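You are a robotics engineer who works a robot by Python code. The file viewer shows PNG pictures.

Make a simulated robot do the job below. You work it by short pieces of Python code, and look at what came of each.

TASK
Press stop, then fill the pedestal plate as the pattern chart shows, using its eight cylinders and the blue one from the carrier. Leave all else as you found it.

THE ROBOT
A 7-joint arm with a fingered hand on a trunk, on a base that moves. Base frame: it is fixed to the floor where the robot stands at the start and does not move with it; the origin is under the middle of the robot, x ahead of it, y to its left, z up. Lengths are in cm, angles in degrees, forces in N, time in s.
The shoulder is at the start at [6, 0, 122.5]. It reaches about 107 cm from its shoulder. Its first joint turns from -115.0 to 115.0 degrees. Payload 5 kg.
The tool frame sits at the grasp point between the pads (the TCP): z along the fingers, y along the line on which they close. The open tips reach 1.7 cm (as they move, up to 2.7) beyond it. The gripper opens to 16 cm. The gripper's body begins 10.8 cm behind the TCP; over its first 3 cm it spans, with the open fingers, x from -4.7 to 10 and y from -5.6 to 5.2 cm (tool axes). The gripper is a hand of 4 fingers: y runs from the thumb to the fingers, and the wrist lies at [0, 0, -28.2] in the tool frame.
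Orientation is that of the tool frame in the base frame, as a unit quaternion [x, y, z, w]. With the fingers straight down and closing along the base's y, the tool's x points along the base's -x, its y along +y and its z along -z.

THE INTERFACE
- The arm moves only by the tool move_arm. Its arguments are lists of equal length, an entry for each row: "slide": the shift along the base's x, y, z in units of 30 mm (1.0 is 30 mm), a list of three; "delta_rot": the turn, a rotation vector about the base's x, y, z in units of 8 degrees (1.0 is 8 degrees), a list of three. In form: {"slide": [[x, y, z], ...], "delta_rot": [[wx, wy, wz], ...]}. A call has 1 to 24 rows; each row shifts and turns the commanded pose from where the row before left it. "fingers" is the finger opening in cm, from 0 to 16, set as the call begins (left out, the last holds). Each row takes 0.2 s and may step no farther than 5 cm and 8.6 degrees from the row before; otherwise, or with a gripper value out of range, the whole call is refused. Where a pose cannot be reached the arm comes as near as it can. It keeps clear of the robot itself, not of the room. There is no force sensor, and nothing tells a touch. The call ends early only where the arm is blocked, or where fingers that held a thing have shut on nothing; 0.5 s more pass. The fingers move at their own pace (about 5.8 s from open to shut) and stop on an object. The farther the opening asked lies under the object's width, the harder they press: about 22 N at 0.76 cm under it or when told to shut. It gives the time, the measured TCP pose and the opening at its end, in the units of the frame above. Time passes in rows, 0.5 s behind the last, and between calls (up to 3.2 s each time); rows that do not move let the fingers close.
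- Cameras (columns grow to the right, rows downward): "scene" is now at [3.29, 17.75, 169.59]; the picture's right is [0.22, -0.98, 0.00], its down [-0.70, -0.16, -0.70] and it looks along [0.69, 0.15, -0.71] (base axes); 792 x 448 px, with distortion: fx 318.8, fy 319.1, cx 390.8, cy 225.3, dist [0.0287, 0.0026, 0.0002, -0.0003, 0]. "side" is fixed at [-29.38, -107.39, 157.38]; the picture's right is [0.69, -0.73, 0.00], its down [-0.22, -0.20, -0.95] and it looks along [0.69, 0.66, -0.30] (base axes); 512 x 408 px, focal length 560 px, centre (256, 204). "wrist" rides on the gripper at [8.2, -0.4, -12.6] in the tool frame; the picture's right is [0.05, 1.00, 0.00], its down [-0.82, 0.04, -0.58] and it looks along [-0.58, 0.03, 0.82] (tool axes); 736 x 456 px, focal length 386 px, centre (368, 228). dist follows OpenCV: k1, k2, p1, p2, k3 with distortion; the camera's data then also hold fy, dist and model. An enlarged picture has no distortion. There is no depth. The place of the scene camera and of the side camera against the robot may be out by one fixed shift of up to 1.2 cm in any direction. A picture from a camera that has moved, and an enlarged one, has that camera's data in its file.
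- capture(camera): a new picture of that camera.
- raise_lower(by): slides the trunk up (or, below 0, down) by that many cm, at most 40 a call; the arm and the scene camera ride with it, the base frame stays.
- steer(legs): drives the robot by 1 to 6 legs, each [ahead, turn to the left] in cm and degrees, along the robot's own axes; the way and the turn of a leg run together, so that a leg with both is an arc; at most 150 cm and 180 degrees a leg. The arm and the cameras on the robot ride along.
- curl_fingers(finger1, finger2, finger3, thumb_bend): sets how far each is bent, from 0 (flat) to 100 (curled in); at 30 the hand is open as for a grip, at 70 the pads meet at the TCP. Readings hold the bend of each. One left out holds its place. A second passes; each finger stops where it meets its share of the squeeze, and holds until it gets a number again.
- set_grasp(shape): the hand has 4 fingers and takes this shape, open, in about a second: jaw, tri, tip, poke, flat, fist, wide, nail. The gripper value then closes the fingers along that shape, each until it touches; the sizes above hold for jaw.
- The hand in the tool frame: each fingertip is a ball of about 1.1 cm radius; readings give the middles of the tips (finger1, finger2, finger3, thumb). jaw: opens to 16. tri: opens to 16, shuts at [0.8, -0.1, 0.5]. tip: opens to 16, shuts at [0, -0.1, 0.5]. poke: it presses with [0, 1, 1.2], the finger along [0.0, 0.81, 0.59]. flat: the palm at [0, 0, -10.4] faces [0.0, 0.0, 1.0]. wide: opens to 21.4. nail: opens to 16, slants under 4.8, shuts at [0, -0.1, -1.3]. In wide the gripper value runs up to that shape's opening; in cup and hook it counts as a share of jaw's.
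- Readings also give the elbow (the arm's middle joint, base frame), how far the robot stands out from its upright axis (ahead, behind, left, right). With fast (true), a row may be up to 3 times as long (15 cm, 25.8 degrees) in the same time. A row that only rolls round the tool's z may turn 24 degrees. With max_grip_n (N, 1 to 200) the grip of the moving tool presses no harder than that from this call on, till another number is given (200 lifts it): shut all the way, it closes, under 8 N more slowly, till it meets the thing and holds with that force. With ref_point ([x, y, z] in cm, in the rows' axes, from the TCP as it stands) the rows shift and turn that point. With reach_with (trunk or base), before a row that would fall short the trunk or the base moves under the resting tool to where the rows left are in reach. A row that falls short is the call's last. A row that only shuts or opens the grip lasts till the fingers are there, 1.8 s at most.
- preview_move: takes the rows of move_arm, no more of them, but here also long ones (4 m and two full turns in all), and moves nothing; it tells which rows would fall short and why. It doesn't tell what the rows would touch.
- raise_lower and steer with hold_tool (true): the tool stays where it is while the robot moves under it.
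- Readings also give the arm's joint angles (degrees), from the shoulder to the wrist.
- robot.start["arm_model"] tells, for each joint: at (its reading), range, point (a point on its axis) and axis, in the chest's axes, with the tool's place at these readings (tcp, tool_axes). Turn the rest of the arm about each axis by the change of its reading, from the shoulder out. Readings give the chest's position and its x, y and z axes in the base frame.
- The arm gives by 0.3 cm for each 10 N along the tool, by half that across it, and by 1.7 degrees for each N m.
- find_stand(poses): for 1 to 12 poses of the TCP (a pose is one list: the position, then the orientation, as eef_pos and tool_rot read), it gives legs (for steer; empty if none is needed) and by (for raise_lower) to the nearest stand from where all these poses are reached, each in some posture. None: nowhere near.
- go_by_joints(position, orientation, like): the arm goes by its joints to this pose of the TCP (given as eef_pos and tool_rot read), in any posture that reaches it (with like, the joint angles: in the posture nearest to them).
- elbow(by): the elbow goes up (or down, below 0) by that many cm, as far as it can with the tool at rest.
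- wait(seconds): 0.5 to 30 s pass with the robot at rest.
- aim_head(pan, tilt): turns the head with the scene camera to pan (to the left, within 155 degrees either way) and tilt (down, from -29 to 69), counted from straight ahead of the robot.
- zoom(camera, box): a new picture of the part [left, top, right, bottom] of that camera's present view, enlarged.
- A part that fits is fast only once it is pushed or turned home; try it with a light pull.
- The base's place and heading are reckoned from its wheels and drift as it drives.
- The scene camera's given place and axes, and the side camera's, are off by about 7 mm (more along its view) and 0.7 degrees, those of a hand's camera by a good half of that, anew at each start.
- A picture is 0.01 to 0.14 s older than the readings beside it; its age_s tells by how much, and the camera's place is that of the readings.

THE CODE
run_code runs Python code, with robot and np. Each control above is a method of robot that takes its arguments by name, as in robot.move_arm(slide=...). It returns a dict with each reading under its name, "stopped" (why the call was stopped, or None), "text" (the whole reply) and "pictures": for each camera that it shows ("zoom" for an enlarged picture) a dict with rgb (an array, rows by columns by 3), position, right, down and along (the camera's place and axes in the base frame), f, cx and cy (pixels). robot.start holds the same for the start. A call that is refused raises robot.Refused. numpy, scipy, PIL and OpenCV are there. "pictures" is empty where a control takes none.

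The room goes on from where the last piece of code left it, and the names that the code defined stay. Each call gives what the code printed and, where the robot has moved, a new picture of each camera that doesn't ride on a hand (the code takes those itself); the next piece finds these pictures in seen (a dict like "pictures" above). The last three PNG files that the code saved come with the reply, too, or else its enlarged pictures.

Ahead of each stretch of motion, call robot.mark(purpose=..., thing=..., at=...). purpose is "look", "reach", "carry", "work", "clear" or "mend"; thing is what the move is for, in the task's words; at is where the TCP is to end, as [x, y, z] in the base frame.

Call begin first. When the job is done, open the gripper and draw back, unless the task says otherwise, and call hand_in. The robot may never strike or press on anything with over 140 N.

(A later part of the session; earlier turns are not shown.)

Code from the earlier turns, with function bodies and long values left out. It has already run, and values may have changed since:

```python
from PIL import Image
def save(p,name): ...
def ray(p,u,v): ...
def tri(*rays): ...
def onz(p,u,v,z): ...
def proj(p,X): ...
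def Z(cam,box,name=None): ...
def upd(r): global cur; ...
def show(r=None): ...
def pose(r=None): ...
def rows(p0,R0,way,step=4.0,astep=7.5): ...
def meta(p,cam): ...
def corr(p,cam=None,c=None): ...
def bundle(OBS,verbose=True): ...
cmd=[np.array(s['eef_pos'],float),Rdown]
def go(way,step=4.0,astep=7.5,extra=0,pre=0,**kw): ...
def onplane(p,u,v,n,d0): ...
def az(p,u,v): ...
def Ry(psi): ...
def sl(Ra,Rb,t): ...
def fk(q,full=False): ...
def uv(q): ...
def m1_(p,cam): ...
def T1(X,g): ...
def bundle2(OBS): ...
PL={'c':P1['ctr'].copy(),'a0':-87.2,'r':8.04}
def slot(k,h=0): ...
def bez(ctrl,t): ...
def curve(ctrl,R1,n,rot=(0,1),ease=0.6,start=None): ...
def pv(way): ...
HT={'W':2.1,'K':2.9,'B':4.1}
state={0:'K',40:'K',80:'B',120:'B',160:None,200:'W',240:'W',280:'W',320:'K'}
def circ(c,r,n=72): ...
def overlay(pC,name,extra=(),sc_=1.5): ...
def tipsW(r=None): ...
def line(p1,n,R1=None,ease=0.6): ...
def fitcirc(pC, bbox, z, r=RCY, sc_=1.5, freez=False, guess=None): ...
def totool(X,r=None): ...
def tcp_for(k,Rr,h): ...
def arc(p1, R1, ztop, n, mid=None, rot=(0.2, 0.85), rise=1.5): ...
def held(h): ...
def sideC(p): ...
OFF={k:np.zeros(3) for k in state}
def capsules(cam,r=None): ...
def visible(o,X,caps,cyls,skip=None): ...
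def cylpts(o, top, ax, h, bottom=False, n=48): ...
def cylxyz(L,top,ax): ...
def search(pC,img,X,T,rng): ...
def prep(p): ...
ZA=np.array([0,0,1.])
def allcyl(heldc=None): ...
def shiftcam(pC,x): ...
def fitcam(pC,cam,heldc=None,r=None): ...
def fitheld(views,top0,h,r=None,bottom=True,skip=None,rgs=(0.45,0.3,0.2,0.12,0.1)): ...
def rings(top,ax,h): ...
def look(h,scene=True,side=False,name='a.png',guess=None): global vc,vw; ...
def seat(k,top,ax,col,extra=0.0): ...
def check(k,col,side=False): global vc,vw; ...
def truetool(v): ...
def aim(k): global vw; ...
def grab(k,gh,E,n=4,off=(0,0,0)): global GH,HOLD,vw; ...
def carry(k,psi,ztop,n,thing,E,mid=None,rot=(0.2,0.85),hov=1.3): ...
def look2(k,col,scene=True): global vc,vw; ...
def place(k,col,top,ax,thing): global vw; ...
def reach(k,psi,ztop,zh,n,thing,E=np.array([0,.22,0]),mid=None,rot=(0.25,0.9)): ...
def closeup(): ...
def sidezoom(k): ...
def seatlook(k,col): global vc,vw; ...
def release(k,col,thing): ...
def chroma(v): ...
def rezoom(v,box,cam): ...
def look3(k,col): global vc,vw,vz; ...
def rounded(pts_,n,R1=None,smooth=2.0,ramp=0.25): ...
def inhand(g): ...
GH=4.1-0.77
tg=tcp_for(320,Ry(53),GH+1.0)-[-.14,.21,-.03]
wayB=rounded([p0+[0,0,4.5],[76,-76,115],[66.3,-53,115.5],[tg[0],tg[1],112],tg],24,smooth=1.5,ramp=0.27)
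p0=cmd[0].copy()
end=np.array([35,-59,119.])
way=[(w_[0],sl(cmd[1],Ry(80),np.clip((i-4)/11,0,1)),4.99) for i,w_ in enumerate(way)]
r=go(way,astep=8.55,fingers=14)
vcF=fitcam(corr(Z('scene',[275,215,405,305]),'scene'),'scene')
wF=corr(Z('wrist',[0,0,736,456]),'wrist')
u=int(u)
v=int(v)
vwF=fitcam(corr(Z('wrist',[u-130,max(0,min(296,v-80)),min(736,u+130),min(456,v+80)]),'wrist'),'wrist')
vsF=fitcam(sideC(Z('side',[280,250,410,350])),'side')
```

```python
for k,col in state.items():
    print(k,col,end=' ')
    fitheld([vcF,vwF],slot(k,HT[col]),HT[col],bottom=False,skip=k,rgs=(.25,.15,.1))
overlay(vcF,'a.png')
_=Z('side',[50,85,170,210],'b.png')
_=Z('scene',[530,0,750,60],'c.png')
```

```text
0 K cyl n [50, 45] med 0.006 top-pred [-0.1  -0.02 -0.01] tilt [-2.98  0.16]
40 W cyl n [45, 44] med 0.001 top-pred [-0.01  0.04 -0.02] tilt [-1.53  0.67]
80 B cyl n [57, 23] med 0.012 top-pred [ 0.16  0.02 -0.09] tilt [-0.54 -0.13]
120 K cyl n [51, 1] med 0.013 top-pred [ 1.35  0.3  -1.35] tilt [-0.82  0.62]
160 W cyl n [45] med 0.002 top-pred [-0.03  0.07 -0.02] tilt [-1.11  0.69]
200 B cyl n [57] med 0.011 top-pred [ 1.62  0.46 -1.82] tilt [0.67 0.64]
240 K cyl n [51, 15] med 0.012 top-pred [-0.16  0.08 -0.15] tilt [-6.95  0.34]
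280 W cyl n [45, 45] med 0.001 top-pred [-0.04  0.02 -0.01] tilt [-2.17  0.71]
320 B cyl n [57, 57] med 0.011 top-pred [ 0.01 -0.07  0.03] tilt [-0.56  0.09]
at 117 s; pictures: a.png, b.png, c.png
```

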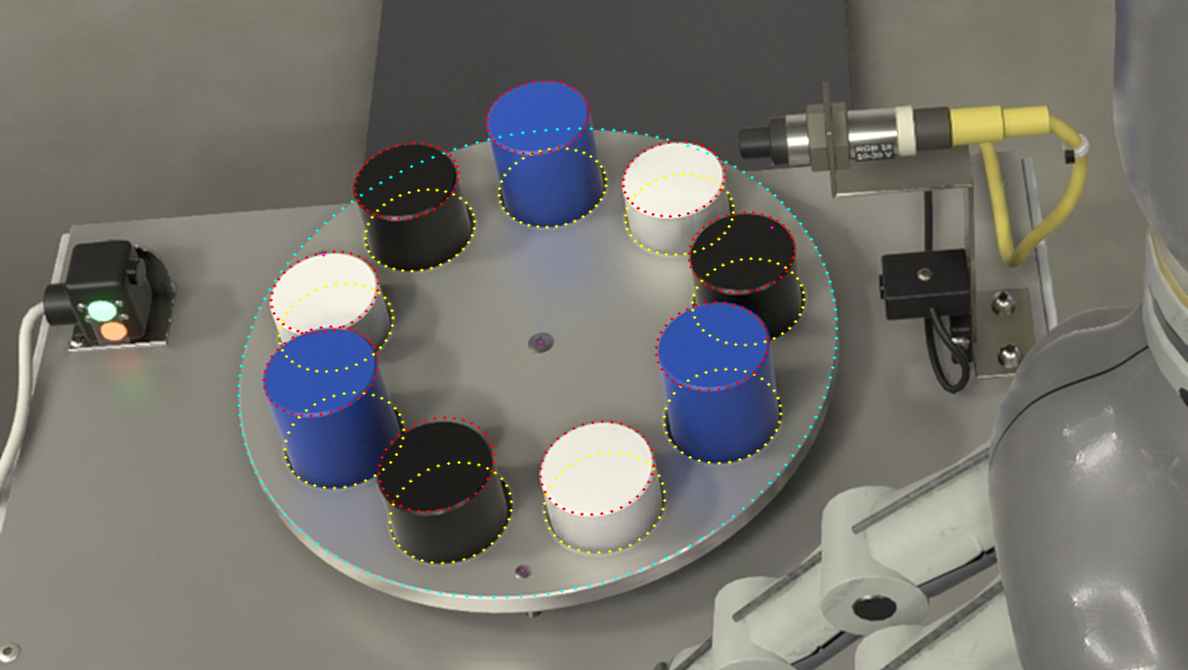

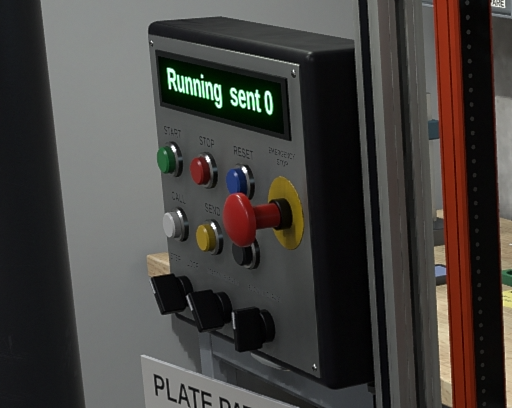

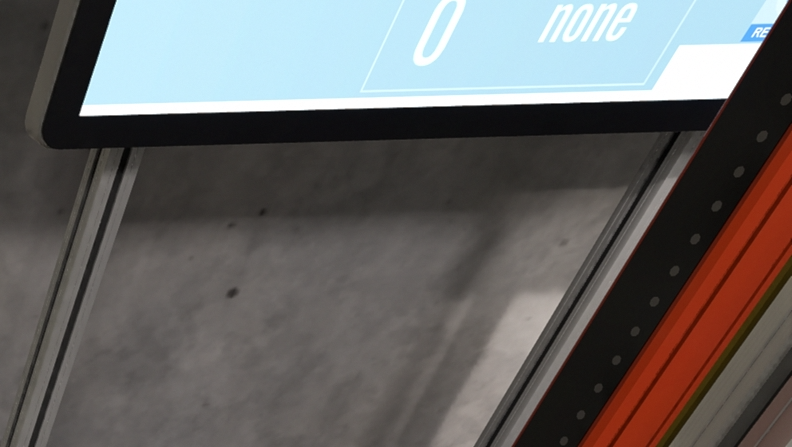

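```python
v=rezoom(vcF,[290,255,370,300],'scene')
Image.fromarray((255*(v['rgb']/255.)**0.55).astype(np.uint8)).resize((1188,670),Image.BICUBIC).save('a.png')
overlay(v,'b.png',[circ(slot(240,2.9)+OFF[240],1.88,36)])
v2=rezoom(vwF,[500,260,620,335],'wrist');v2['rgb']=(255*(v2['rgb']/255.)**0.6).astype(np.uint8)
overlay(v2,'c.png',[circ(slot(240,2.9)+OFF[240],1.88,36)])
```

```text
at 117 s; pictures: a.png, b.png, c.png
```

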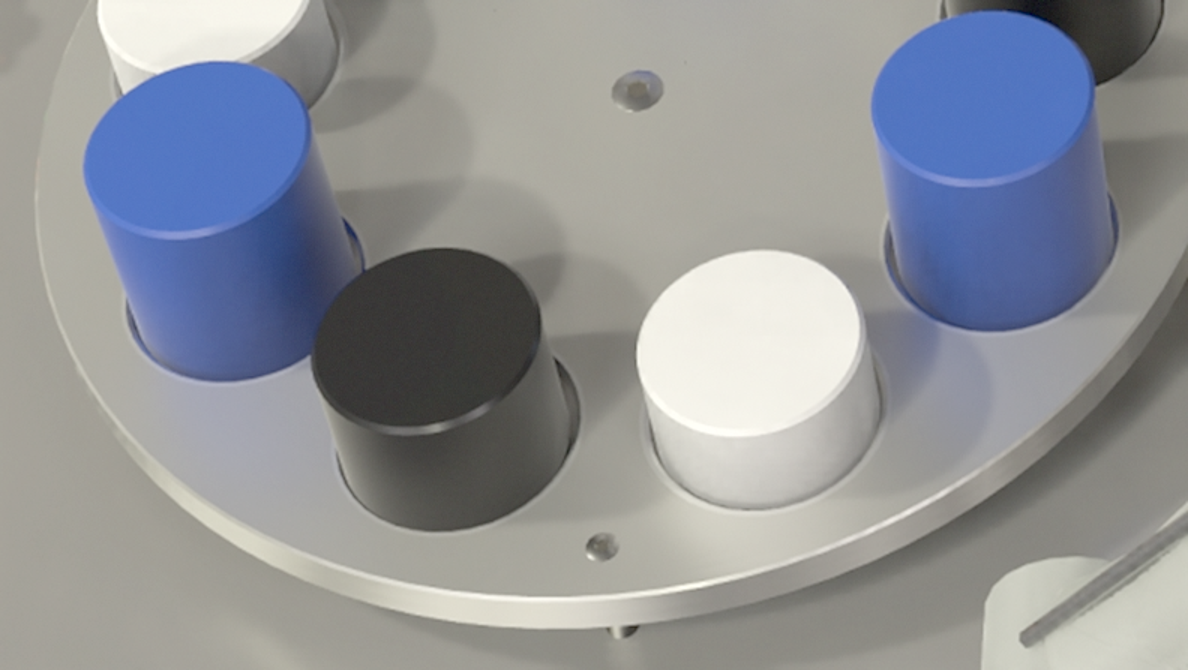

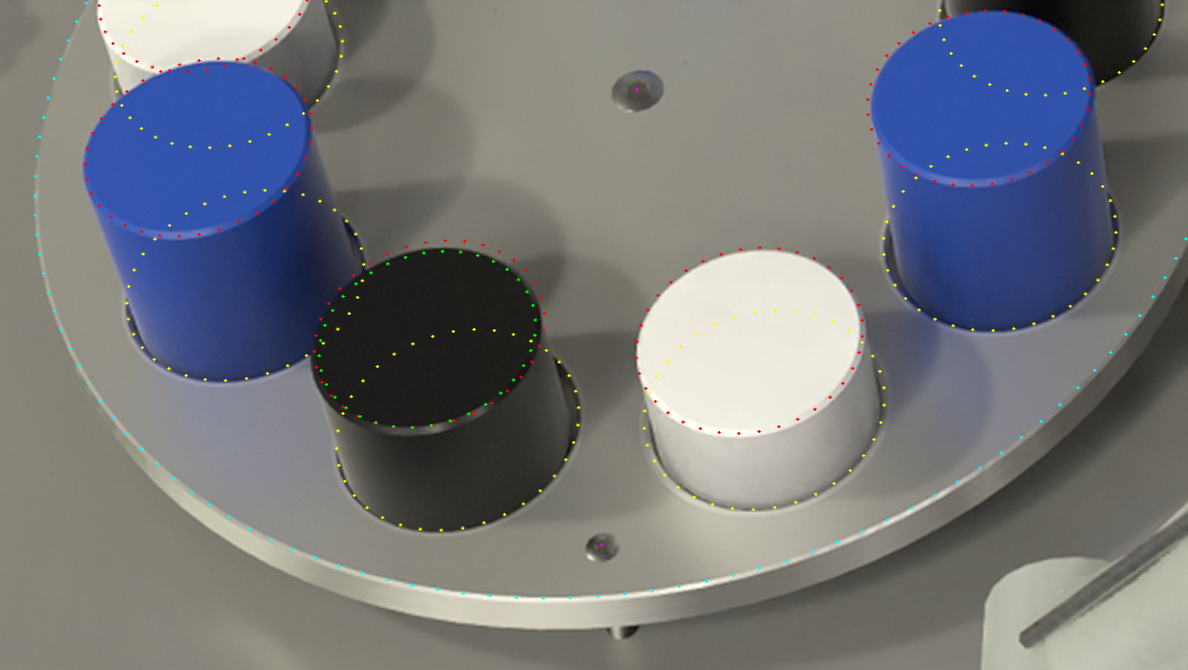

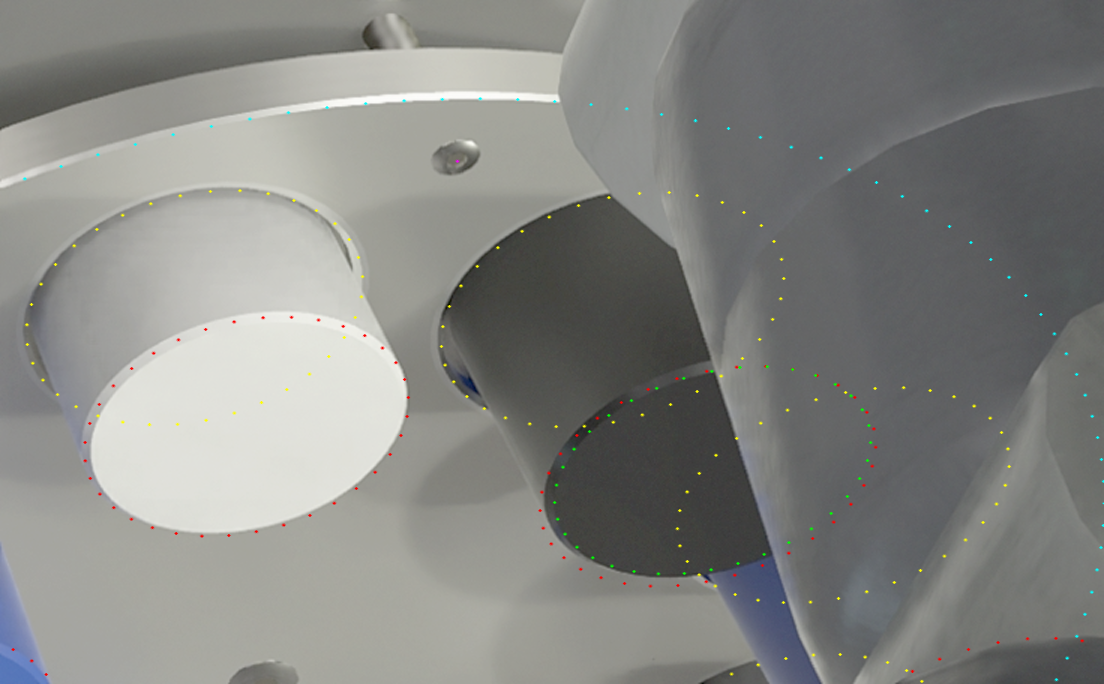

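Request:
hand_in()

```text
Handed in.
```

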